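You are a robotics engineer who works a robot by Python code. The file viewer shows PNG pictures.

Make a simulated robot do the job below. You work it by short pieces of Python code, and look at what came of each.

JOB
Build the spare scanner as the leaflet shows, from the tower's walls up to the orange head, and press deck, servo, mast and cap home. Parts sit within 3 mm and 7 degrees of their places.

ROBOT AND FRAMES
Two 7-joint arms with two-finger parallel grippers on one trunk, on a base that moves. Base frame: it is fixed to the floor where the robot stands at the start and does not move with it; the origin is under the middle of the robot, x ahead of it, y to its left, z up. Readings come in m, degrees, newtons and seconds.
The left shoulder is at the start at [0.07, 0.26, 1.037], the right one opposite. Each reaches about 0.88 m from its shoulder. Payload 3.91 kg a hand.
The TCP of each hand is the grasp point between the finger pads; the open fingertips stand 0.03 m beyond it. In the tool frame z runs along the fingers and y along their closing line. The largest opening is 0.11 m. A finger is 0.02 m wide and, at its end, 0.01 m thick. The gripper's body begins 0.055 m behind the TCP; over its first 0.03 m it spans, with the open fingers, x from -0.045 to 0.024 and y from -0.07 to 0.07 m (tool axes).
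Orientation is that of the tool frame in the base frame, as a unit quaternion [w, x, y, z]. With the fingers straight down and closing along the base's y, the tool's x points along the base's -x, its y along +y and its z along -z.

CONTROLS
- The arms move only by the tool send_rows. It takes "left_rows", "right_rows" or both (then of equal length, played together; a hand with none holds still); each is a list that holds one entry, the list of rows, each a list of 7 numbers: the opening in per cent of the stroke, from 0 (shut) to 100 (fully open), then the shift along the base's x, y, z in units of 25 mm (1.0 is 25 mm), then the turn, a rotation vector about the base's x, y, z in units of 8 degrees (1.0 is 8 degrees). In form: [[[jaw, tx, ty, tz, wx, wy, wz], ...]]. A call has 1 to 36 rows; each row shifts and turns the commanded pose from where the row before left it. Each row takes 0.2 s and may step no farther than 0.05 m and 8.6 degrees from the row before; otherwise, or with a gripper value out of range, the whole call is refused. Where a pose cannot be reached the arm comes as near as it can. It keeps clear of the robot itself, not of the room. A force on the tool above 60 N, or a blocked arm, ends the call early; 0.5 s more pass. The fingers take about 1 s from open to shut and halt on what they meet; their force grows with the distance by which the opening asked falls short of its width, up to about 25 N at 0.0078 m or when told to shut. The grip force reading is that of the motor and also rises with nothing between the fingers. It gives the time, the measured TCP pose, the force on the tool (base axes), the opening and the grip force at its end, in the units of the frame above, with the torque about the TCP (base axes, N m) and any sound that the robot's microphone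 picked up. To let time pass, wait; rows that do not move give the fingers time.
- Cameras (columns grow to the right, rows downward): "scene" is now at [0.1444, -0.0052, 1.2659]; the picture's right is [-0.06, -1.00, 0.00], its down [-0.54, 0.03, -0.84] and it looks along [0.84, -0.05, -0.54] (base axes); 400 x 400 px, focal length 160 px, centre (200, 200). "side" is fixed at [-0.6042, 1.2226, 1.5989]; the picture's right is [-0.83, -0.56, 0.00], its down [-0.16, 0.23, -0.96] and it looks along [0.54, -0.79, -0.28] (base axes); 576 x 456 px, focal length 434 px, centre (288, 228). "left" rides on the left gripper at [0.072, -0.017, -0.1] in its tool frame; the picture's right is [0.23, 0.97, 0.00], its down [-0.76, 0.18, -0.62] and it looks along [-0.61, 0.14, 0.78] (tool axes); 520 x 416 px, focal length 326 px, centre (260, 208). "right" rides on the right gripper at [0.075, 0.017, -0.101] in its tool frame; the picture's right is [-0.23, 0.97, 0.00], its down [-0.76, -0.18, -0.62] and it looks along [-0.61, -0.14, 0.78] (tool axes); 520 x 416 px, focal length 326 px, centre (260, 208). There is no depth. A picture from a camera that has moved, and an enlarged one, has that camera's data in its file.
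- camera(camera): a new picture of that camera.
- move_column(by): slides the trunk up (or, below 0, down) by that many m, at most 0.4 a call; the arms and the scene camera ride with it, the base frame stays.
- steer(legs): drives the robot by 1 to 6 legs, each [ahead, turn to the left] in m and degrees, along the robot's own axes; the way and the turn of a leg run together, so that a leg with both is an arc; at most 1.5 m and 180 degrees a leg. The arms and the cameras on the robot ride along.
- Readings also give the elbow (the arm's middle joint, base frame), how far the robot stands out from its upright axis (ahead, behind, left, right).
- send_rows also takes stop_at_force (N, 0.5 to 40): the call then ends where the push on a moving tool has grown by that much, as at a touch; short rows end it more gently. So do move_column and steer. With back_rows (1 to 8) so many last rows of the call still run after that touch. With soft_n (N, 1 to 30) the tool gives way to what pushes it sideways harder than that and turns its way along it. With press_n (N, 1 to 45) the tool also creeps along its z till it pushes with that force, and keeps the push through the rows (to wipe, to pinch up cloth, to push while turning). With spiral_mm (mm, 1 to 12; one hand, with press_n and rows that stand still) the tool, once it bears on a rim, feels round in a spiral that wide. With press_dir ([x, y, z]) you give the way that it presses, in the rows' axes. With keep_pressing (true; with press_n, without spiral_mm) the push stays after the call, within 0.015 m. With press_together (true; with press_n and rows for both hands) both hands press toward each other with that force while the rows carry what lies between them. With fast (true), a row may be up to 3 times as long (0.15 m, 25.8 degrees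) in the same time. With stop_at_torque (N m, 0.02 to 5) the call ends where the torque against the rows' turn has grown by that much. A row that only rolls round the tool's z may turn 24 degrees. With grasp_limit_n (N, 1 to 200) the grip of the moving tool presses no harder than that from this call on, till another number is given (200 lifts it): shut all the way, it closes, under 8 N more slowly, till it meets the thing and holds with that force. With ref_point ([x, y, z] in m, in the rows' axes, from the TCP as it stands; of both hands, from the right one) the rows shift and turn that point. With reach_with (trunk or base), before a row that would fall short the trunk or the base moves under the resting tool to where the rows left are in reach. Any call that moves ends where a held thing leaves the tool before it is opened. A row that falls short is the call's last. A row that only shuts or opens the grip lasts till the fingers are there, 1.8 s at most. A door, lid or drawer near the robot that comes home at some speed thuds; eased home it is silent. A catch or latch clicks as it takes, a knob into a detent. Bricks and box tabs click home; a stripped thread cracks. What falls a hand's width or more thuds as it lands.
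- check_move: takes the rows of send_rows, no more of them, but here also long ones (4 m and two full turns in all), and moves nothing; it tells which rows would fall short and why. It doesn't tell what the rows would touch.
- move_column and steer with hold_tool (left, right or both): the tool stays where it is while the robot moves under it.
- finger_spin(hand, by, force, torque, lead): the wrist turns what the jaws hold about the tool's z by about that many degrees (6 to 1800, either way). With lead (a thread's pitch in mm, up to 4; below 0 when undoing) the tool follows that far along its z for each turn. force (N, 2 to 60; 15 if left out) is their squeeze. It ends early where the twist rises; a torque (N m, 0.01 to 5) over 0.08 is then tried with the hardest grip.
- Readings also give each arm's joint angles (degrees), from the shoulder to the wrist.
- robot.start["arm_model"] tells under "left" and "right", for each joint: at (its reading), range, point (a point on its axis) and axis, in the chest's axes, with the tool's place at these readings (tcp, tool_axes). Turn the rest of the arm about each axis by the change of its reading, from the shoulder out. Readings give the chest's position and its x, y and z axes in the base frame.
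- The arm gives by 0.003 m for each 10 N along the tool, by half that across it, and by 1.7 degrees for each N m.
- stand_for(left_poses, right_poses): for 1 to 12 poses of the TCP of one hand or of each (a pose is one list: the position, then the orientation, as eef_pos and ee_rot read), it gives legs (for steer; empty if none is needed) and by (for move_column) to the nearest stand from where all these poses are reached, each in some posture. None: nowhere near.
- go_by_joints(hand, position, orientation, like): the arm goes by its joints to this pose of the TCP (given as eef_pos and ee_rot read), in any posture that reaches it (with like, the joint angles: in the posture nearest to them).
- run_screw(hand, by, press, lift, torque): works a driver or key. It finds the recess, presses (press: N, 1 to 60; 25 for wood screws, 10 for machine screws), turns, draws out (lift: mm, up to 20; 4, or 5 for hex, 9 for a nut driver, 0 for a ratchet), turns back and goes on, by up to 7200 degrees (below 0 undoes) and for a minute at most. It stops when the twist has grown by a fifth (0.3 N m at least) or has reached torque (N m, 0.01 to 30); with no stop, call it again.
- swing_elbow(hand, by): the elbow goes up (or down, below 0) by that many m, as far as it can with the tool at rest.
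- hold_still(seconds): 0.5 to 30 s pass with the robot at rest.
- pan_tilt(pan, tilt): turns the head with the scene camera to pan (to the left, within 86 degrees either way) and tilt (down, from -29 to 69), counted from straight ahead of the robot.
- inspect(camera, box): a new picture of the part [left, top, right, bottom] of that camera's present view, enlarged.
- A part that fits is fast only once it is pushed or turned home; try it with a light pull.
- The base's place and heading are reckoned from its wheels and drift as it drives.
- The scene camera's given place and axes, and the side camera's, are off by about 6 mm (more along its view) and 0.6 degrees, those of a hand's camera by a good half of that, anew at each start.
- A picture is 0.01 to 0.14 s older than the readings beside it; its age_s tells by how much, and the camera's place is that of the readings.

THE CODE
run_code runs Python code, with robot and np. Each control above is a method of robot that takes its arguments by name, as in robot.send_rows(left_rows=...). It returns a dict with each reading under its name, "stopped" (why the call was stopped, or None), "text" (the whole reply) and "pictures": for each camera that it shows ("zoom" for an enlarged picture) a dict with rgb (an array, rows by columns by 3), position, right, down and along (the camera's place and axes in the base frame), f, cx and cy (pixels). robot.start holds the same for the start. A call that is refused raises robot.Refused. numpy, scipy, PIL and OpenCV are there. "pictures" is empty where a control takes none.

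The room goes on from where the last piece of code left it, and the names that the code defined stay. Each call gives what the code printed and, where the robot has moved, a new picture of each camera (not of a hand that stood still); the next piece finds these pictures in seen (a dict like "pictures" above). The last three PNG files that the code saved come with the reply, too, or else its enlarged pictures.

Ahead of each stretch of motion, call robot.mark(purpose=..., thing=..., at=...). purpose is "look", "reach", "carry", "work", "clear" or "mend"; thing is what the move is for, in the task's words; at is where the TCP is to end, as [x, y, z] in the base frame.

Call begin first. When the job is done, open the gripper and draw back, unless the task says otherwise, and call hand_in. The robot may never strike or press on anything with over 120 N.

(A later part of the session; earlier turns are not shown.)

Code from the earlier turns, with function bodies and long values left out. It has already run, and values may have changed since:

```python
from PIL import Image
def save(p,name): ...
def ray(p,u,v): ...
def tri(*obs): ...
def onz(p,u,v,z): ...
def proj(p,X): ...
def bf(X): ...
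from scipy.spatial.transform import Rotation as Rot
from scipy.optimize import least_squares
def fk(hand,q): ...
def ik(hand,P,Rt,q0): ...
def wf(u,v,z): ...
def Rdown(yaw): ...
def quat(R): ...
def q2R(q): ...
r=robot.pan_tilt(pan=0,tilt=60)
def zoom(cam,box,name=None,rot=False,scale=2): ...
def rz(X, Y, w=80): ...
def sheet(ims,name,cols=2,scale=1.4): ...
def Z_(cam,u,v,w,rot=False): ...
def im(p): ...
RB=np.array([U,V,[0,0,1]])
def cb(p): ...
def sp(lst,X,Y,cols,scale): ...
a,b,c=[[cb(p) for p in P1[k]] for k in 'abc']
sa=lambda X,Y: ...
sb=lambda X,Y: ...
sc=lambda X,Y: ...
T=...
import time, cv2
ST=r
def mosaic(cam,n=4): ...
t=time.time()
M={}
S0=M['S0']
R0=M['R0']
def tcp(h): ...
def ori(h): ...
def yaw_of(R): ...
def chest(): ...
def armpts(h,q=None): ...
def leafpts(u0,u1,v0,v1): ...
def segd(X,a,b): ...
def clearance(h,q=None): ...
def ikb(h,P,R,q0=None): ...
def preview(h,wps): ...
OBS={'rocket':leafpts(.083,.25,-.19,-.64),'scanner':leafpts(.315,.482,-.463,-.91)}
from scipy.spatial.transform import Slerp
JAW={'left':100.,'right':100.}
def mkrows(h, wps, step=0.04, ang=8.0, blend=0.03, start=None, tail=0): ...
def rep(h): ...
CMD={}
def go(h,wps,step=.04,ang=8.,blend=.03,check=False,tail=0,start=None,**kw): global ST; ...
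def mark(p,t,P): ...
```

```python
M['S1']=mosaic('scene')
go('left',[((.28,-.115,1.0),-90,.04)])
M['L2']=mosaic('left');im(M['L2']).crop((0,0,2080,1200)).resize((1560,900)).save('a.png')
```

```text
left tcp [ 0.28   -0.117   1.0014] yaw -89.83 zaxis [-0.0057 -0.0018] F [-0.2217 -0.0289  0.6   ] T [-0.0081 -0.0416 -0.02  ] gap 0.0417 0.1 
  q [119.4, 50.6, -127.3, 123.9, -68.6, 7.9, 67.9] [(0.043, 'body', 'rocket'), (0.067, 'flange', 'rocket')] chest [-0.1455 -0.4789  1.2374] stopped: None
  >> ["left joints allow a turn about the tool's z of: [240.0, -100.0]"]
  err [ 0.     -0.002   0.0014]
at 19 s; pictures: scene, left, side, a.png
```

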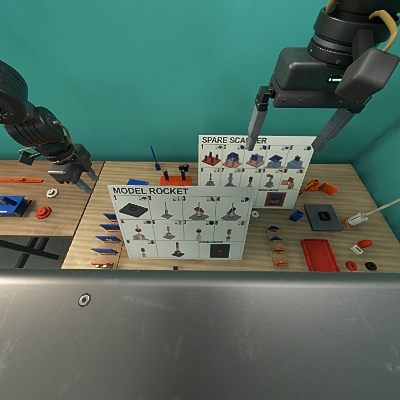

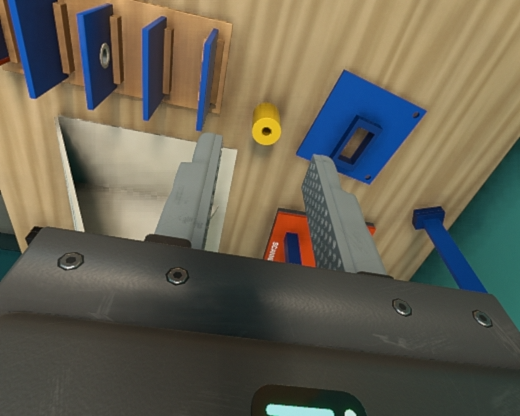

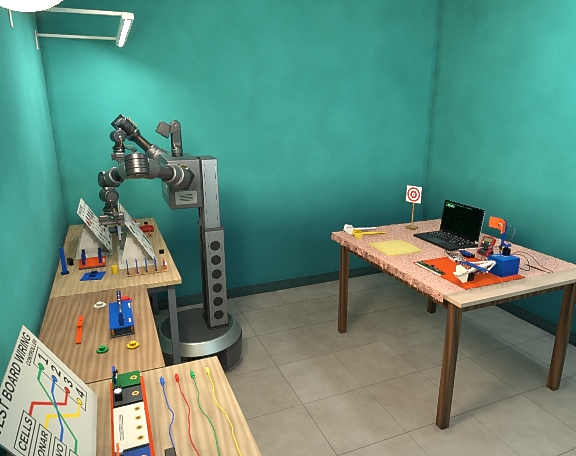

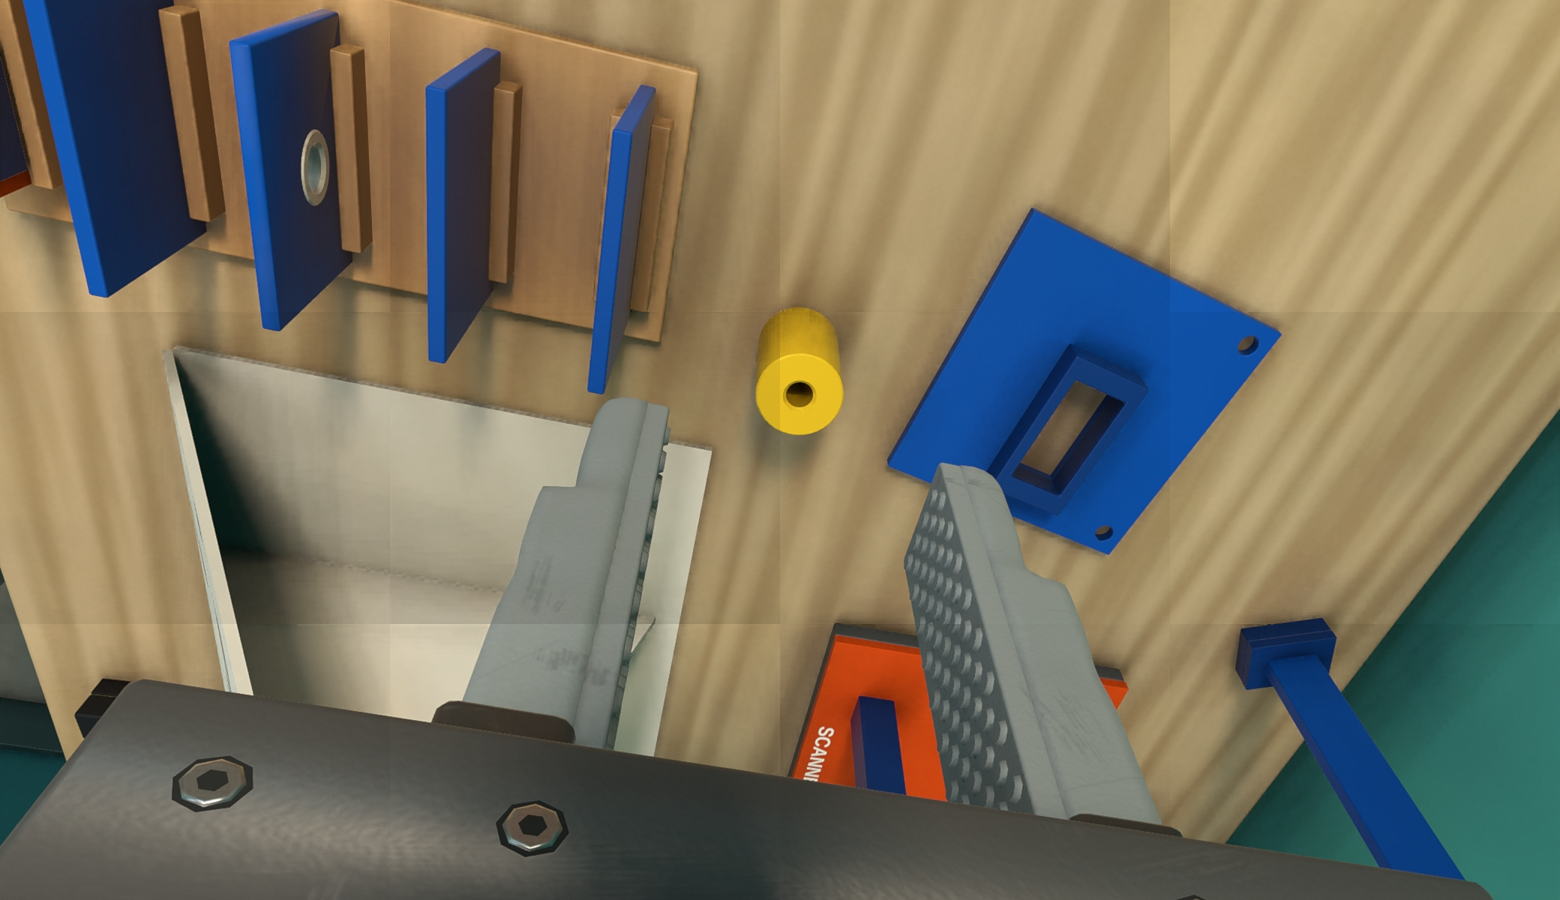

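```python
M['S2']=mosaic('scene')
OB=[]  # (view,name,u,v) in mosaic pixels
def add(view,k=4/3,off=(0,0),**pts):
    for n,(u,v) in pts.items():
        OB[:]=[o for o in OB if not(o[0]==view and o[1]==n)];OB.append((view,n,u*k+off[0],v*k+off[1]))
def addz(view,n,o):
    p,u,v=o;m=M[view];add(view,1,**{n:(m['cx']+(u-p['cx'])*m['f']/p['f'],m['cy']+(v-p['cy'])*m['f']/p['f'])})
for n,os_ in T.items():
    if n.startswith('foot'): continue
    for o in os_:
        view='S0' if any(o[0] is x for x in a) else 'R0' if any(o[0] is x for x in b) else 'L0';addz(view,n,o)
addz('L0','deckBL',sc(492,950));addz('L0','deckBR',sc(54,719))
addz('R0','baseFL',sb(609,55));addz('R0','baseFR',sb(59,183))
add('L1',holeL=(995.5,195),holeR=(811.5,251),deckBL=(1016,209),deckBR=(800,272),deckFR=(733,31),baseFL=(570,137),baseBL=(725,391),baseFR=(300,309),pinL=(626,453),masttop=(844,619),shaft=(591,575),benchBL=(1422,268))
add('L2',holeL=(1247.5,344.5),holeR=(1103.5,532),deckBL=(1281,334),deckBR=(1109,554),deckFR=(890,466),baseFL=(837,635),baseBL=(1128,685),W1L=(623,131),W2L=(436,88),W2R=(437,361),W3L=(240,43),W3R=(272,329),W4R=(99,295))
add('S0',1,benchBL=(422,647))
for n,x in dict(W1L=(717,565),W2L=(690,642),W2R=(824,644),W3L=(661,725),W3R=(806,727),W4R=(783,818)).items(): addz('S0',n,sa(*x))
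add('L1',fPN=(1026,480),fPF=(983,574),fMN=(577,388));add('L2',fPN=(940,463),fPF=(905,561),fMN=(668,407))
add('L0',4,fPN=(380,168),fPF=(363,199),fMN=(147,121),benchBL=(378,127.5))
add('R0',fPN=(1119,312),fPF=(1120,437),fMN=(389,475),fMF=(442,572))
from PIL import ImageDraw
def crops(obs,name,w=40,k=5,cols=8):
    o=Image.new('RGB',(cols*w*k,((len(obs)+cols-1)//cols)*w*k))
    for i,(view,n,u,v) in enumerate(obs):
        t=im(M[view]).transform((w*k,w*k),Image.AFFINE,(1/k,0,u-w/2,0,1/k,v-w/2),Image.BICUBIC)
        ar=np.asarray(t).astype(float);t=Image.fromarray((255*(ar/max(ar.max(),1))**.8).astype(np.uint8))
        d=ImageDraw.Draw(t);m=w*k/2
        for x in [(m-15,m,m-5,m),(m+5,m,m+15,m),(m,m-15,m,m-5),(m,m+5,m,m+15)]: d.line(x,fill=(255,0,255))
        d.text((2,2),view+' '+n,fill=(255,255,0));d.rectangle((0,0,w*k-1,w*k-1),outline=(0,0,0));o.paste(t,((i%cols)*w*k,(i//cols)*w*k))
    o.save(name)
CO=[o for o in OB if o[0][0]=='L']+[o for o in OB if o[0]=='R0' and o[1][0]=='f'];crops(CO,'a.png')
```

```text
at 19 s; pictures: a.png
```

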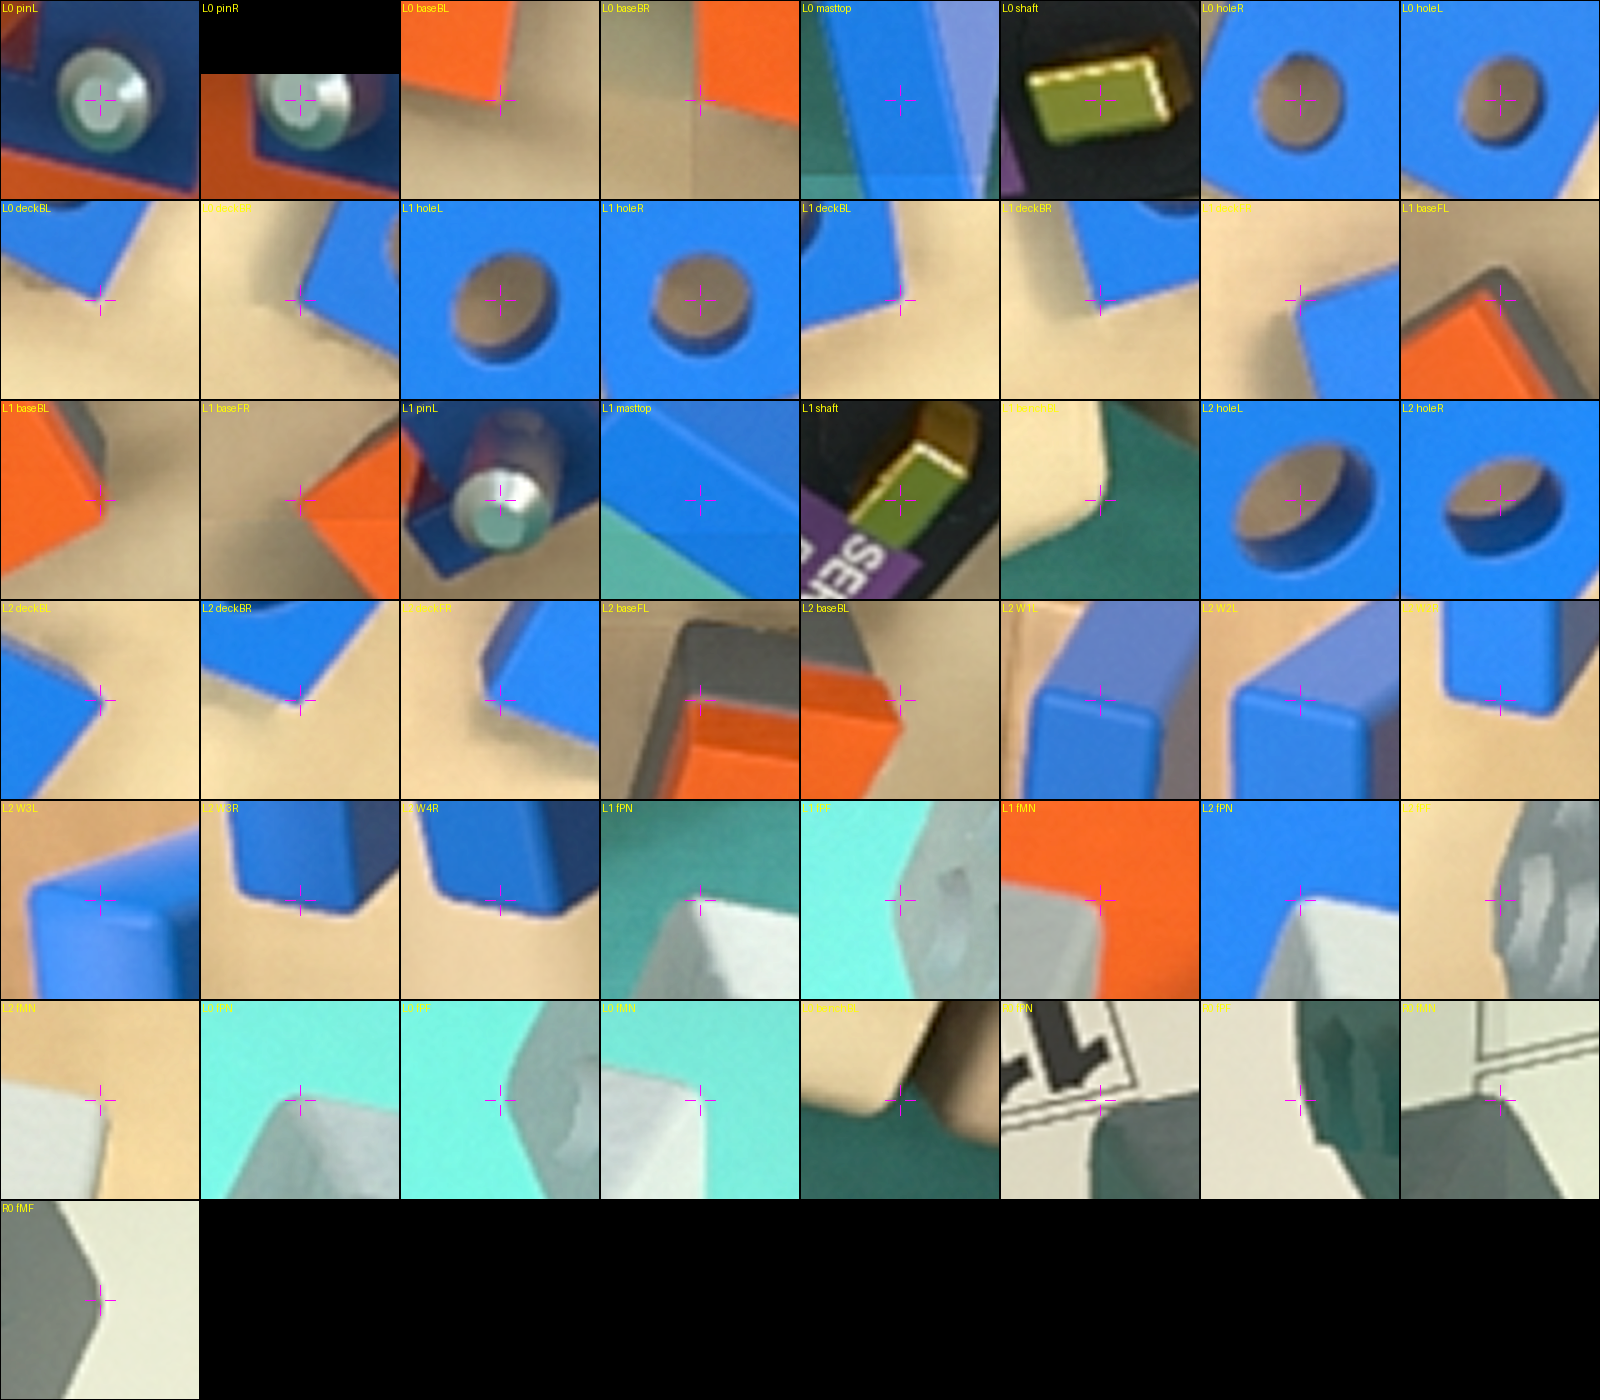

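```python
def fix(CO,d,k=5):
    for i,(dx,dy) in (d.items() if isinstance(d,dict) else enumerate(d)):
        v,n,x,y=CO[i];add(v,1,**{n:(x+dx/k,y+dy/k)})
fix(CO,[(-2,2),(-3,0),(0,3),(-3,0),(0,0),(0,0),(1,3),(2,1),(0,3),(-3,3),(5,7),(2,5),(5,4),(-2,11),(-5,0),(-18,0),(7,17),(0,8),(0,23),(-3,10),(8,-5),(5,10),(5,7),(4,7),(7,5),(-2,8),(-4,9),(-10,43),(4,24),(-2,7),(0,5),(0,8),(-3,6),(-2,7),(0,7),(-12,-5),(-10,5),(4,4),(-4,-6),(-10,3),(10,10),(-12,-8),(4,-3),(3,-12),(-15,20),(-8,10),(8,35),(2,-10),(4,5)])
CAL={k:np.zeros(6) for k in('left','right','scene')};VW={};PT={};FG=np.array([.01,.03,0.])
def corr(m,x,y=None):
    Rc=np.array([m['right'],m['down'],m['along']]).T
    if y is not None: x=x+y
    R2=Rc@Rot.from_rotvec(x[3:]).as_matrix();q=dict(m);q['position']=m['position']+Rc@x[:3];q['right'],q['down'],q['along']=R2.T;return q
def cam(v): return corr(M[v],CAL[M[v]['cam']],VW.get(v))
def fpt(m,n,fg):
    return m['P']+m['R']@np.array([fg[0]*(1 if n[2]=='N' else -1),(m['gap']/2+fg[2])*(1 if n[1]=='P' else -1),fg[1]])
isf=lambda n:n in('fPN','fPF','fMN','fMF')
LEVEL=[['baseBL','baseBR','baseFL','baseFR'],['holeL','holeR','deckBL','deckBR','deckFR'],['pinL','pinR'],['W1L','W2L','W2R','W3L','W3R','W4R'],['slFL','slNL','slNR','slFR'],['slNLb','slNRb','wingB','benchBL']]
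def BA(sv=(.0003,.0007),show=True):
    global FG
    names=sorted({o[1] for o in OB if not isf(o[1]) and sum(p[1]==o[1] for p in OB)>1});obs=[o for o in OB if o[1] in names or isf(o[1])]
    views=sorted({o[0] for o in obs});cams=list(CAL)
    for n in names:
        if n not in PT: PT[n]=tri(*[(cam(o[0]),o[2],o[3]) for o in obs if o[1]==n])[0]
    x0=np.concatenate([CAL[k] for k in cams]+[VW.get(v,np.zeros(6)) for v in views]+[FG]+[PT[n] for n in names])
    nc,nv=6*len(cams),6*len(views)
    def un(x): return dict(zip(cams,x[:nc].reshape(-1,6))),dict(zip(views,x[nc:nc+nv].reshape(-1,6))),x[nc+nv:nc+nv+3],dict(zip(names,x[nc+nv+3:].reshape(-1,3)))
    def f(x):
        C,W,fg,Pt=un(x);cs={v:corr(M[v],C[M[v]['cam']],W[v]) for v in views};r=[]
        for v,n,u,w in obs: r.append((proj(cs[v],fpt(M[v],n,fg) if isf(n) else Pt[n])-(u,w))/(2.5 if isf(n) else 1.))
        for k in cams: s=1 if k=='scene' else .6;r.append(C[k]/(s*np.r_[[.005]*3,[.009]*3]))
        for v in views: r.append(W[v]/np.r_[[sv[0]]*3,[sv[1]]*3])
        r.append((fg-[.01,.03,0])/[.001,.0005,.001])
        for g in LEVEL:
            z=np.array([Pt[n][2] for n in g if n in Pt]);r.append((z-z.mean())/.0002)
        return np.concatenate(r)
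    s=least_squares(f,x0,x_scale=.001,loss='soft_l1',f_scale=2)
    C,W,FG,Pt=un(s.x);CAL.update(C);VW.update(W);PT.update(Pt)
    sd=np.sqrt(np.diag(np.linalg.inv(s.jac.T@s.jac)));Cs,_,_,Ps=un(sd)
    res=s.fun[:2*len(obs)].reshape(-1,2);print('rms',np.sqrt((res**2).mean()),'fg',FG,[(o[0],o[1],np.round(e,1)) for o,e in zip(obs,res) if np.linalg.norm(e)>2])
    for k in cams: print(k,C[k][:3]*1000,np.degrees(C[k][3:]),'sd',np.round(Cs[k][:3]*1000,1))
    if show:
        for n in names: print(n,Pt[n],np.round(Ps[n]*1000,1))
BA();print(VW)
```

```text
rms 0.6990492393302913 fg [0.0098 0.0301 0.0007] [('S0', 'W3R', array([-2.3,  0.1])), ('S0', 'W4R', array([-3.7, -0.6])), ('L1', 'deckFR', array([0.5, 2.2])), ('L2', 'deckFR', array([-2.3, -1.1]))]
left [-2.696   0.1734 -9.1721] [0.4597 0.1406 0.4131] sd [0.4 0.5 1. ]
right [ 4.1137  4.2347 -0.2705] [0.2194 0.1402 0.031 ] sd [0.5 0.6 0.9]
scene [ 5.7456  1.5765 10.1251] [ 0.1809 -0.031  -0.644 ] sd [1.9 3.2 1.2]
W1L [ 0.2344 -0.0999  0.8441] [0.3 0.5 1.5]
W2L [ 0.1895 -0.1006  0.8441] [0.5 0.6 1.5]
W2R [ 0.1908 -0.1709  0.8441] [0.5 0.8 1.5]
W3L [ 0.1447 -0.1014  0.8441] [0.7 0.7 1.5]
W3R [ 0.146  -0.1718  0.844 ] [0.7 0.8 1.5]
W4R [ 0.1012 -0.1724  0.844 ] [0.9 0.9 1.5]
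baseBL [ 0.4698 -0.2798  0.7938] [0.6 0.6 1.4]
baseBR [ 0.4737 -0.4299  0.7937] [0.9 0.9 1.4]
baseFL [ 0.3401 -0.2827  0.7937] [0.5 0.7 1.4]
baseFR [ 0.3438 -0.4328  0.7937] [0.8 0.8 1.4]
benchBL [0.5708 0.0351 0.7792] [1.3 1.2 2.8]
deckBL [ 0.4562 -0.1256  0.7842] [0.5 0.4 1.4]
deckBR [ 0.4374 -0.2234  0.7841] [0.6 0.5 1.4]
deckFR [ 0.3396 -0.2046  0.7843] [0.5 0.6 1.4]
holeL [ 0.4469 -0.1318  0.7842] [0.4 0.4 1.4]
holeR [ 0.4311 -0.2141  0.7841] [0.5 0.5 1.4]
masttop [ 0.531  -0.2533  0.9195] [0.9 0.6 1.7]
pinL [ 0.4479 -0.3138  0.8636] [0.6 0.6 1.5]
pinR [ 0.4502 -0.3977  0.8636] [0.8 0.8 1.5]
shaft [ 0.5129 -0.3811  0.8253] [1.  0.9 2. ]
slFL [ 0.2775 -0.866   0.8432] [1.7 2.6 4.3]
slFR [ 0.2646 -0.8926  0.8432] [1.7 2.8 4.3]
slNL [ 0.2622 -0.8581  0.8432] [1.6 2.5 4.3]
slNLb [ 0.263  -0.8596  0.7792] [1.6 1.9 2.8]
slNR [ 0.249  -0.8843  0.8432] [1.6 2.7 4.3]
slNRb [ 0.2497 -0.8856  0.7792] [1.6 2.1 2.8]
wingB [ 0.3896 -1.089   0.7792] [2.4 3.3 2.8]
wingT [ 0.3915 -1.0926  0.8266] [4.9 8.6 8.7]
{'L0': array([ 0.0004,  0.0005, -0.    ,  0.0003, -0.0003,  0.0007]), 'L1': array([-0.0003, -0.0007,  0.0001, -0.    ,  0.0004, -0.0004]), 'L2': array([-0.0001,  0.0001, -0.0002, -0.0001, -0.0001, -0.0001]), 'R0': array([ 0.    ,  0.    , -0.    ,  0.0001,  0.    ,  0.    ]), 'S0': array([ 0.    ,  0.    ,  0.    ,  0.    , -0.    , -0.0001])}
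at 19 s; pictures: none, as the robot has not moved
```

```python
def onv(p,u,v,X):
    o,d=ray(p,u,v);t=(np.array(X[:2])-o[:2])@d[:2]/(d[:2]@d[:2]);return o+t*d
k=4/3
print('W1 bottom',onv(cam('L2'),647*k,86*k,PT['W1L']),onv(cam('L2'),492*k,49*k,PT['W2L']))
print('thick',onz(cam('L2'),426*k,87*k,.844),onz(cam('L2'),446*k,91*k,.844))
print('rocket TR',tri((cam('S0'),1025,750),(cam('R0'),761*k,277*k)))
zt=tri((cam('S0'),1025,750),(cam('R0'),761*k,277*k))[0][2]
c0=cam('S0');print(onz(c0,429,741,zt),onz(c0,517,1033,.783),onz(c0,796,541,zt),onz(c0,1173,835,.783),onz(cam('L1'),188*k,266*k,.783),onz(cam('L2'),165*k,352*k,.783),onz(cam('L2'),712*k,450*k,.782))
def ortho(view,cen,z,half=.07,res=.0001,yaw=0,grid=.01,p=None):
    # top view of plane z: up = +u, left = +v
    p=p or cam(view);n=int(2*half/res);g=(np.arange(n)+.5-n/2)*res
    a_,b_=np.meshgrid(-g,-g);cs,sn=np.cos(np.radians(yaw)),np.sin(np.radians(yaw))
    X=np.stack([cen[0]+cs*b_-sn*a_,cen[1]+sn*b_+cs*a_,0*a_+z],-1)-p['position'];d=X@p['along']
    mx=p['cx']+p['f']*(X@p['right'])/d-.5;my=p['cy']+p['f']*(X@p['down'])/d-.5
    o=cv2.remap(p['rgb'],mx.astype('f4'),my.astype('f4'),cv2.INTER_CUBIC);o=Image.fromarray((255*(o/255.)**.7).astype(np.uint8));dr=ImageDraw.Draw(o)
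    if grid:
        m=int(half/grid)
        for i in range(-m,m+1):
            for j in range(-m,m+1):
                x,y=n/2+i*grid/res,n/2+j*grid/res;dr.line((x-2,y,x+2,y),fill=(255,255,0));dr.line((x,y-2,x,y+2),fill=(255,255,0))
    return o
BC=np.mean([PT[n] for n in LEVEL[0]],0);print(BC)
e=(PT['baseBR']-PT['baseBL'])+(PT['baseFR']-PT['baseFL']);BY=np.degrees(np.arctan2(e[0],-e[1]));e=(PT['baseBR']-PT['baseFR'])+(PT['baseBL']-PT['baseFL']);print(BY,np.degrees(np.arctan2(e[1],e[0])))
sheet([ortho(v,BC,.852,.06,.00015,BY) for v in('L0','L1','R0','S0')],'a.png',scale=1)
```

```text
W1 bottom [ 0.2339 -0.0997  0.7833] [ 0.1892 -0.1002  0.7844]
thick [ 0.1872 -0.1007  0.844 ] [ 0.1918 -0.1005  0.844 ]
rocket TR (array([ 0.2401, -0.6358,  1.0429]), [0.0001, 0.0001])
[ 0.2351 -0.2134  1.0429] [ 0.0836 -0.2153  0.783 ] [ 0.458  -0.4673  1.0429] [ 0.3123 -0.8911  0.783 ] [ 0.3064 -0.4696  0.783 ] [ 0.0832 -0.2184  0.783 ] [ 0.2746 -0.2137  0.782 ]
[ 0.4068 -0.3563  0.7937]
1.4696003336782393 1.282008559451631
at 19 s; pictures: a.png
```

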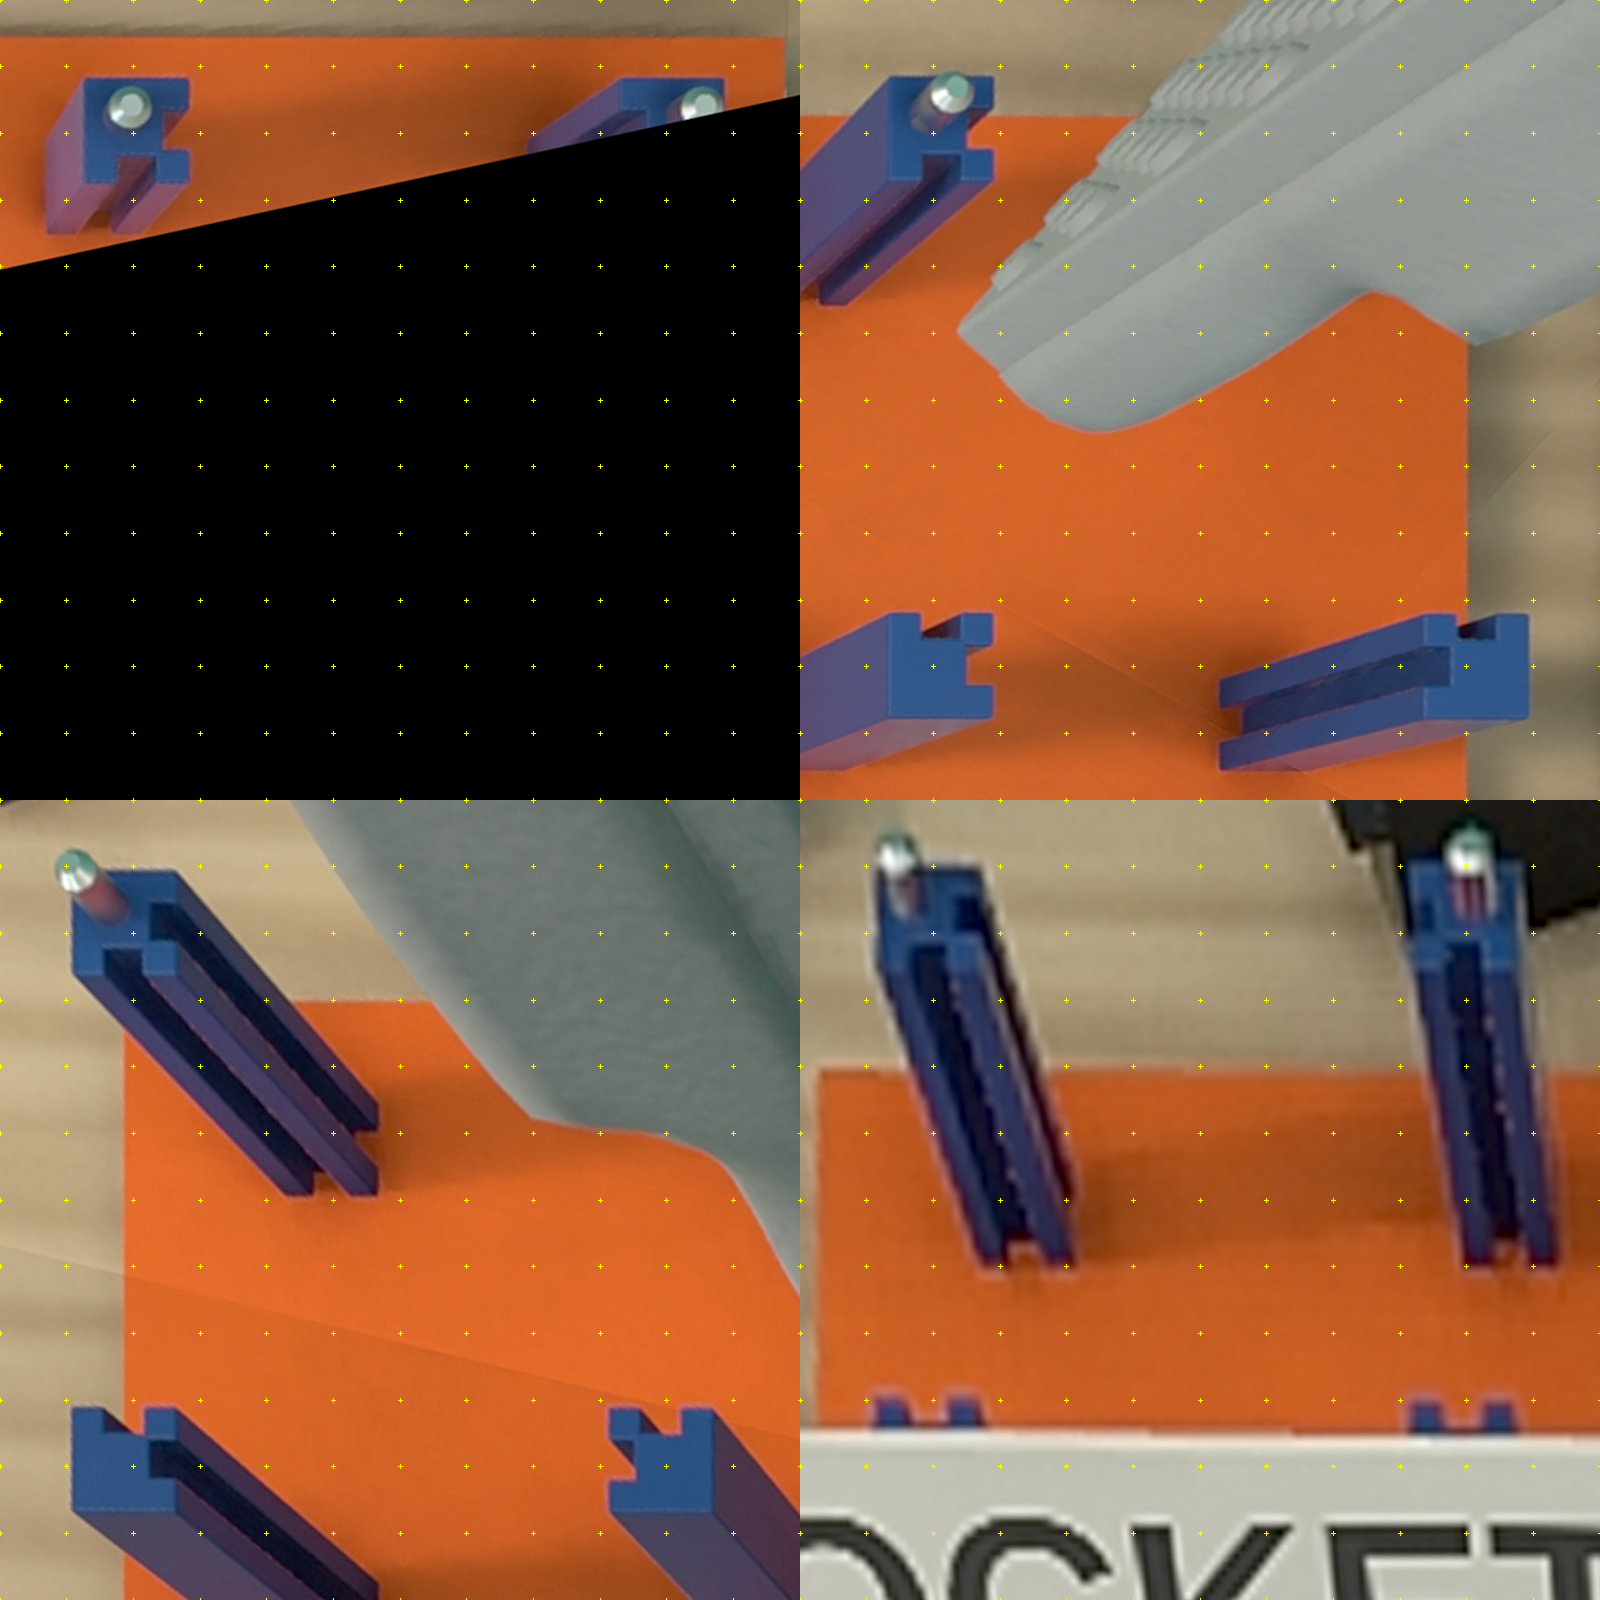

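```python
OBS={'rocket':np.array([[.083+.155*s,v,.783+.26*s] for s in np.linspace(0,1,40) for v in np.linspace(-.214,-.637,44)]),'scanner':np.array([[.305+.155*s,v,.783+.26*s] for s in np.linspace(0,1,40) for v in np.linspace(-.467,-.891,44)])}
for v in('L0','L1','L2','R0'):
    m=M[v];print(v,m['R'].T@(m['position']-m['P']),m['R'].T@m['along'],m['R'].T@m['right'])
r=robot.camera(camera='left');print(r.keys(),r['text'])
def tool_on(view,u,v,axis,val):
    m=M[view];o,d=ray(cam(view),u,v);o=m['R'].T@(o-m['P']);d=m['R'].T@d;return o+d*(val-o[axis])/d[axis]
print(tool_on('L2',135*k,680*k,2,-.055),tool_on('L2',1487*k,885*k,2,-.055))
m=M['R0']
for u,v in[(1097,270),(1100,428),(1440,432),(1135,195)]:
    o,d=ray(cam('S0'),u,v);o=m['R'].T@(o-m['P']);d=m['R'].T@d;print([o+d*(x-o[0])/d[0] for x in(-.024,.024)])
```

```text
L0 [ 0.0734 -0.0177 -0.0999] [-0.6082  0.1416  0.7811] [0.2289 0.9734 0.0017]
L1 [ 0.0722 -0.0163 -0.1011] [-0.6074  0.1408  0.7819] [ 0.2254  0.9744 -0.0004]
L2 [ 0.0718 -0.0167 -0.0993] [-0.6043  0.1418  0.784 ] [ 0.2263  0.974  -0.0018]
R0 [ 0.0746  0.0178 -0.1015] [-0.6073 -0.1433  0.7814] [-0.2256  0.9742  0.0035]
dict_keys(['stopped', 'text', 'taken', 'pictures']) taken
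[ 0.0229 -0.0542 -0.055 ] [ 0.0229  0.054  -0.055 ]
[array([-0.024 ,  0.0569, -0.0814]), array([ 0.024 ,  0.0747, -0.099 ])]
[array([-0.024 ,  0.0348, -0.0306]), array([ 0.024 ,  0.0568, -0.0577])]
[array([-0.024, -0.099, -0.031]), array([ 0.024 , -0.0517, -0.0581])]
[array([-0.024 ,  0.0531, -0.0999]), array([ 0.024 ,  0.0717, -0.114 ])]
at 19 s; pictures: none, as the robot has not moved
```

```python
go('left',[((.238,-.132,.93),-89,.03),((.235,-.135,.89),-89,.03)])
M['L3']=mosaic('left');im(M['L3']).crop((0,0,2080,1200)).resize((1560,900)).save('a.png')
m=M['L3'];print(m['R'].T@(m['position']-m['P']),m['R'].T@m['along'],m['R'].T@m['right'])
def predict(view,names):
    out=[]
    for n in names:
        X=fpt(M[view],n,FG) if isf(n) else PT[n];u,v=proj(cam(view),X)
        if 10<u<2070 and 10<v<1150: out.append((view,n,u,v))
    return out
CO=predict('L3',list(PT)+['fPN','fPF','fMN']);crops(CO,'b.png')
```

```text
left tcp [ 0.2345 -0.1352  0.8891] yaw -88.77 zaxis [0.0007 0.0044] F [ 0.3953 -1.3014 -0.8   ] T [ 0.0249  0.0168 -0.01  ] gap 0.0309 0.0 
  q [98.4, 51.3, -123.3, 128.1, -65.5, -12.0, 72.8] [(0.026, 'body', 'rocket'), (0.027, 'j6', 'rocket')] chest [-0.1455 -0.4788  1.237 ] stopped: None
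  >> ["left joints allow a turn about the tool's z of: [240.0, -100.0]"]
  err [-0.0005 -0.0002 -0.0009]
[ 0.074  -0.0173 -0.1003] [-0.6081  0.1405  0.7813] [ 0.2242  0.9746 -0.0008]
at 21 s; pictures: scene, left, side, a.png, b.png
```

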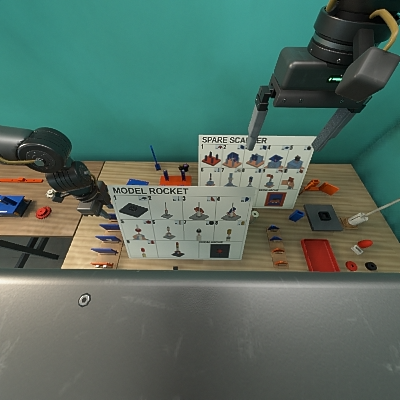

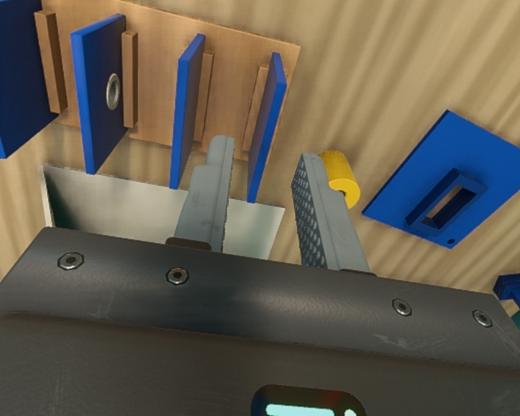

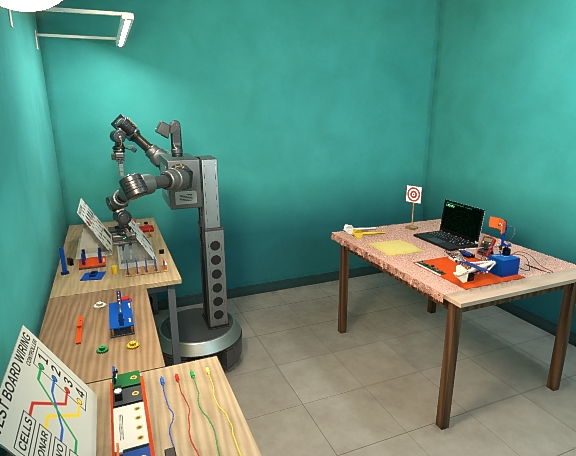

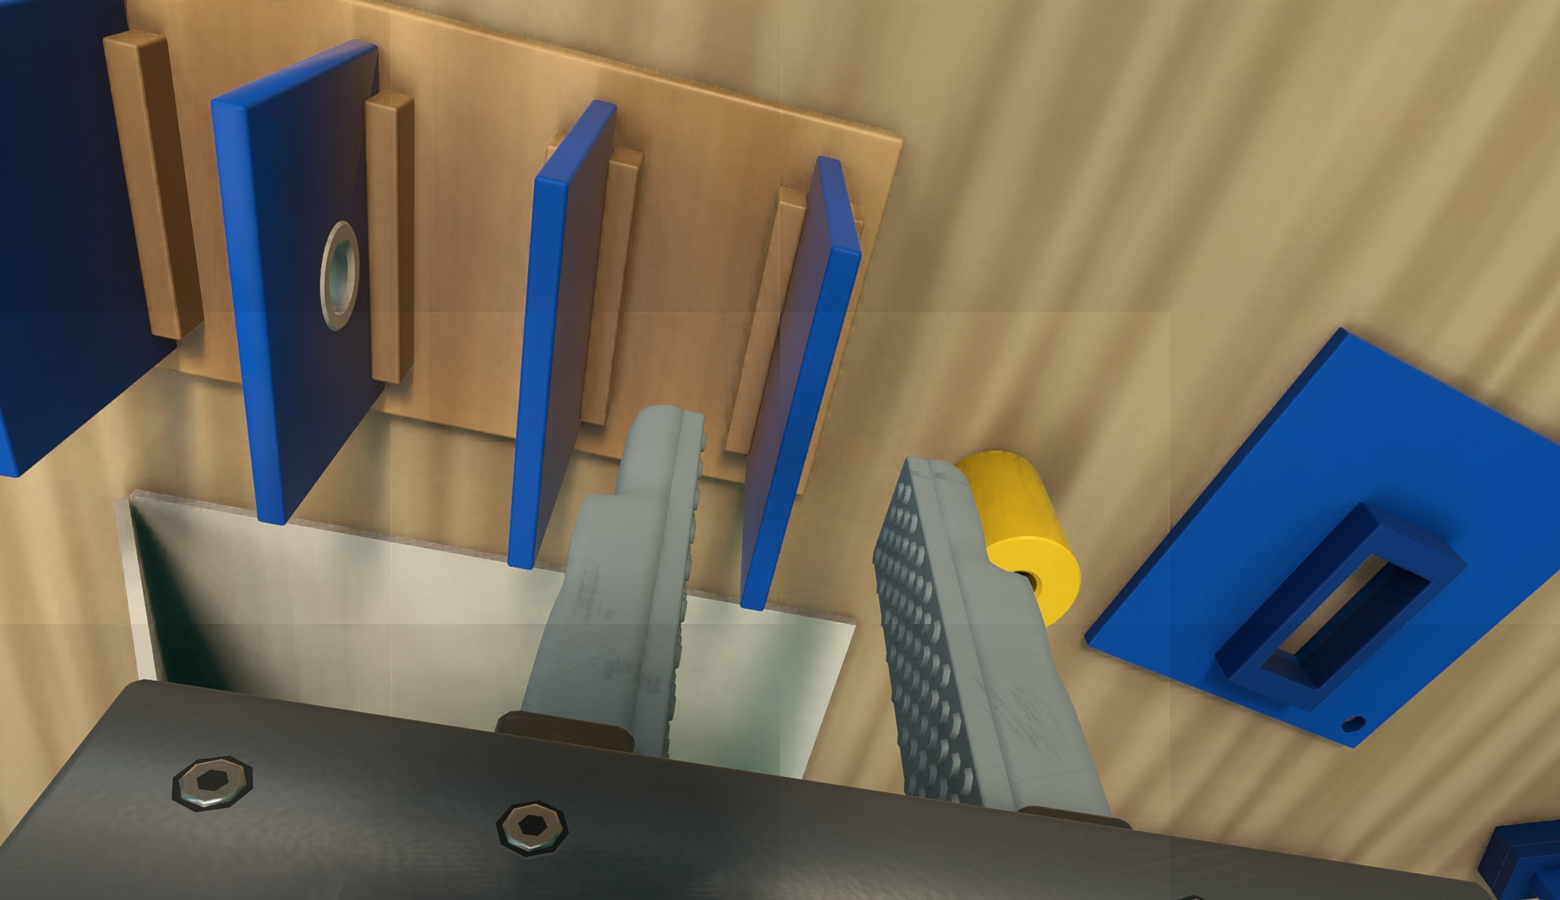

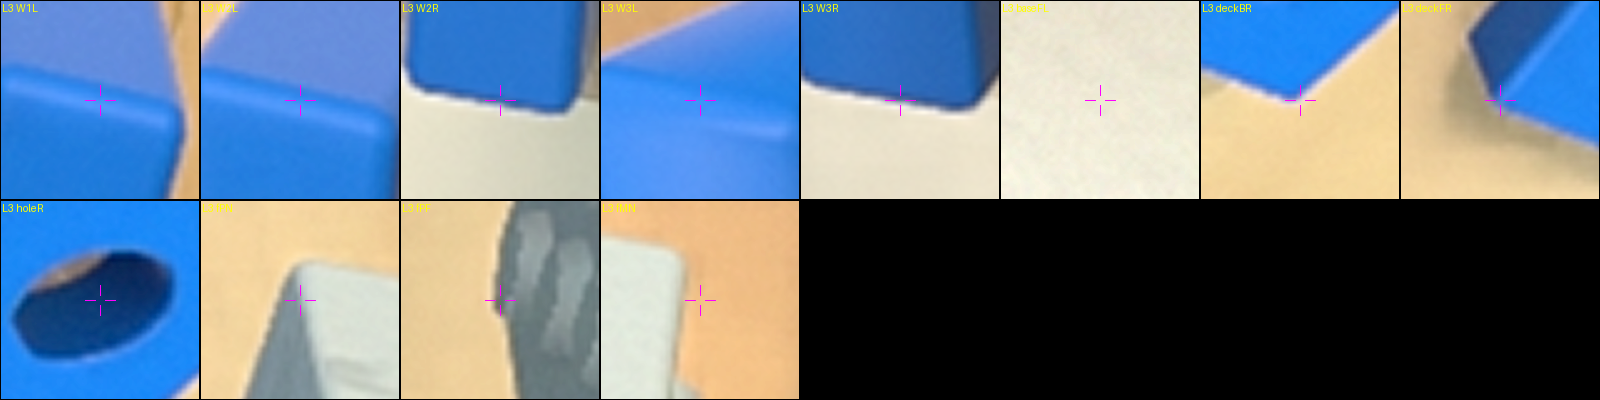

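```python
fix(CO,{0:(-10,-10),1:(-6,-8),2:(-12,4),4:(-13,-2),6:(-7,3),7:(-3,7),8:(-6,5),9:(-6,-43),10:(-7,-30),11:(-14,-53)})
add('L3',W1R=(752,609))
def nom(p,al,ri):
    al=np.array(al)/np.linalg.norm(al);ri=np.array(ri);ri=ri-al*(al@ri);ri/=np.linalg.norm(ri);return np.array(p),np.array([ri,np.cross(al,ri),al]).T
NOM={'left':nom([.0724,-.0168,-.1],[-.607,.1412,.782],[.2266,.974,0]),'right':nom([.0748,.0174,-.101],[-.607,-.1412,.782],[-.2266,.974,0])}
def toolpose(m,h):
    Rc=np.array([m['right'],m['down'],m['along']]).T;R=Rot.from_matrix(Rc@NOM[h][1].T).as_matrix();return m['position']-R@NOM[h][0],R
tg=[(.37,-.2,1.13),(.28,-.115,1.0),(.235,-.135,.89)]
for v,m in M.items():
    if m['cam']!='scene': m['Pr'],m['Rr']=m['P'],m['R'];m['P'],m['R']=toolpose(m,m['cam'])
for i in range(3):
    m0,m1=M['L%d'%i],M['L%d'%(i+1)];print('moved - asked',(m1['P']-m0['P'])-(tg[i]-m0['Pr']),'reading',(m1['Pr']-m0['Pr'])-(tg[i]-m0['Pr']))
BA(sv=(.0002,.0005))
_m=mosaic
def mosaic(c_,n=4):
    q=_m(c_,n)
    if c_ in NOM: q['Pr'],q['Rr']=q['P'],q['R'];q['P'],q['R']=toolpose(q,c_)
    return q
_PC={}
def pose(h):
    if _PC.get(h,(None,))[0] is not ST: _PC[h]=(ST,toolpose(cb(robot.camera(camera=h)['pictures'][h]),h))
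    return _PC[h][1]
tcp=lambda h:pose(h)[0];ori=lambda h:pose(h)[1]
print(VW);rep('left');print(onz(cam('L3'),752*k,609*k,PT['W1L'][2]))
```

```text
moved - asked [0.0006 0.0009 0.0004] reading [-0.0007 -0.0002 -0.0007]
moved - asked [-0.0002 -0.0024 -0.0006] reading [ 0.     -0.002   0.0014]
moved - asked [-0.0013  0.0015  0.0004] reading [-0.0005 -0.0002 -0.0009]
rms 0.6517567650257621 fg [0.0098 0.0301 0.0007] [('S0', 'W3R', array([-2.5,  0.4])), ('S0', 'W4R', array([-4. , -0.3])), ('L1', 'deckFR', array([0.2, 2.3]))]
left [-2.5961 -0.1862 -9.6415] [0.3718 0.1024 0.4169] sd [0.3 0.4 0.8]
right [ 4.4222  4.7949 -0.7434] [ 0.2064  0.0618 -0.034 ] sd [0.4 0.5 0.7]
scene [6.2194 2.3357 9.1919] [ 0.2552 -0.012  -0.6906] sd [1.9 2.7 1. ]
W1L [ 0.2343 -0.0998  0.8435] [0.2 0.4 1. ]
W2L [ 0.1894 -0.1004  0.8436] [0.2 0.4 1. ]
W2R [ 0.1905 -0.1712  0.8436] [0.3 0.6 1. ]
W3L [ 0.1443 -0.1013  0.8436] [0.4 0.5 1. ]
W3R [ 0.1455 -0.172   0.8435] [0.4 0.6 1. ]
W4R [ 0.1006 -0.1725  0.8435] [0.5 0.7 1. ]
baseBL [ 0.4702 -0.2803  0.7937] [0.5 0.5 1.1]
baseBR [ 0.4741 -0.4305  0.7937] [0.8 0.7 1.1]
baseFL [ 0.3403 -0.2833  0.7936] [0.4 0.5 1.1]
baseFR [ 0.344  -0.4335  0.7937] [0.7 0.7 1.1]
benchBL [0.5712 0.0346 0.7797] [1.3 1.2 2.6]
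deckBL [ 0.4567 -0.1259  0.7839] [0.4 0.4 1. ]
deckBR [ 0.4378 -0.2239  0.7838] [0.4 0.4 1. ]
deckFR [ 0.34   -0.205   0.7839] [0.4 0.4 1. ]
holeL [ 0.4474 -0.1321  0.7838] [0.4 0.4 1. ]
holeR [ 0.4316 -0.2146  0.7838] [0.4 0.4 1. ]
masttop [ 0.531  -0.2537  0.9203] [0.8 0.5 1.4]
pinL [ 0.4482 -0.3144  0.8637] [0.6 0.5 1.2]
pinR [ 0.4504 -0.3982  0.8637] [0.7 0.6 1.3]
shaft [ 0.513  -0.3815  0.8262] [0.8 0.7 1.7]
slFL [ 0.278  -0.8672  0.8432] [1.6 2.4 4.2]
slFR [ 0.2651 -0.8939  0.8432] [1.6 2.6 4.2]
slNL [ 0.2626 -0.8594  0.8432] [1.5 2.3 4.2]
slNLb [ 0.2633 -0.8607  0.7797] [1.4 1.7 2.6]
slNR [ 0.2494 -0.8856  0.8432] [1.5 2.5 4.2]
slNRb [ 0.25   -0.8867  0.7797] [1.4 1.8 2.6]
wingB [ 0.3902 -1.0906  0.7797] [2.2 2.9 2.6]
wingT [ 0.3923 -1.0945  0.8268] [4.8 8.4 8.6]
{'L0': array([-0.    , -0.    , -0.    , -0.0002, -0.    ,  0.0004]), 'L1': array([-0.0001, -0.    ,  0.    ,  0.0004, -0.0002, -0.0004]), 'L2': array([-0.    ,  0.    , -0.0003, -0.0002, -0.    ,  0.0001]), 'R0': array([ 0.,  0., -0.,  0.,  0., -0.]), 'S0': array([ 0.,  0.,  0.,  0., -0., -0.]), 'L3': array([ 0.0001, -0.    ,  0.0002,  0.0001,  0.0002, -0.0001])}
left tcp [ 0.2339 -0.1337  0.8895] yaw -88.91 zaxis [0.0018 0.0035] F [ 0.3953 -1.3014 -0.8   ] T [ 0.0249  0.0168 -0.01  ] gap 0.0309 0.0 
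  q [98.4, 51.3, -123.3, 128.1, -65.5, -12.0, 72.8] [(0.026, 'body', 'rocket'), (0.027, 'j6', 'rocket')] chest [-0.1455 -0.4788  1.237 ] stopped: None
  >> ["left joints allow a turn about the tool's z of: [240.0, -100.0]"]
[ 0.2355 -0.1705  0.8435]
at 21 s; pictures: none, as the robot has not moved
```

```python
Pc,Rc_=M['L0']['P'].copy(),M['L0']['R'].copy();eP=[np.zeros(3)];eR=[np.zeros(3)]
for i,y in enumerate((-40,-90,-89)):
    m0,m1=M['L%d'%i],M['L%d'%(i+1)];Pc=Pc+tg[i]-m0['Pr'];Rc_=Rdown(y)@m0['Rr'].T@Rc_
    eP.append(m1['P']-Pc);eR.append(Rot.from_matrix(m1['R']@Rc_.T).as_rotvec())
print(np.array(eP),np.degrees(eR))
CMD['left']=(Pc+np.mean(eP,0),Rot.from_rotvec(np.mean(eR,0)).as_matrix()@Rc_);CMD['right']=pose('right')
_go=go
def go(h,wps,**kw):
    kw.setdefault('start',CMD[h]);_go(h,wps,**kw)
    if not kw.get('check') and (ST['stopped'] or 'press_n' in kw or 'soft_n' in kw): CMD[h]=pose(h);print('  (CMD reset)')
def grip(h,gap,**kw):
    global ST
    JAW[h]=gap/.11*100;ST=robot.send_rows(**{h+'_rows':[[[JAW[h],0,0,0,0,0,0]]]},**kw);rep(h)
def show(v,name='a.png',box=(0,0,2080,1200),s=.75): im(M[v]).crop(box).resize((int((box[2]-box[0])*s),int((box[3]-box[1])*s))).save(name)
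go('left',[((.2349,-.1352,.849),-89.07)],step=.02)
grip('left',0)
M['L4']=mosaic('left');show('L4',box=(600,0,1500,1100),s=1)
```

```text
[[ 0.      0.      0.    ]
 [ 0.0006  0.0009  0.0004]
 [ 0.0004 -0.0016 -0.0002]
 [-0.001  -0.      0.0002]] [[ 0.      0.      0.    ]
 [ 0.2933 -0.1594 -0.2218]
 [ 0.1727 -0.0351  0.0025]
 [ 0.1793 -0.0769  0.1095]]
left tcp [ 0.2374 -0.1347  0.8485] yaw -88.99 zaxis [ 0.0017 -0.0038] F [ 0.1118 -0.1658  0.3   ] T [ 0.0056 -0.0083  0.    ] gap 0.0309 0.1 
  q [91.9, 50.4, -123.6, 123.3, -61.5, -15.9, 68.5] [(0.018, 'j6', 'rocket'), (0.026, 'body', 'rocket')] chest [-0.1453 -0.4788  1.237 ] stopped: None
  >> ["left joints allow a turn about the tool's z of: [240.0, -100.0]"]
  err [ 0.0025  0.0005 -0.0005]
left tcp [ 0.2365 -0.1342  0.8503] yaw -88.90 zaxis [-0.0009 -0.0056] F [-1.1896 -0.5611  0.4   ] T [ 0.058   0.0391 -0.04  ] gap 0.0041 25.0 
  q [92.0, 50.5, -123.6, 123.4, -61.5, -15.8, 68.5] [(0.019, 'j6', 'rocket'), (0.027, 'body', 'rocket')] chest [-0.1455 -0.4786  1.237 ] stopped: None
  >> ["left joints allow a turn about the tool's z of: [240.0, -100.0]"]
at 23 s; pictures: scene, left, side, a.png
```

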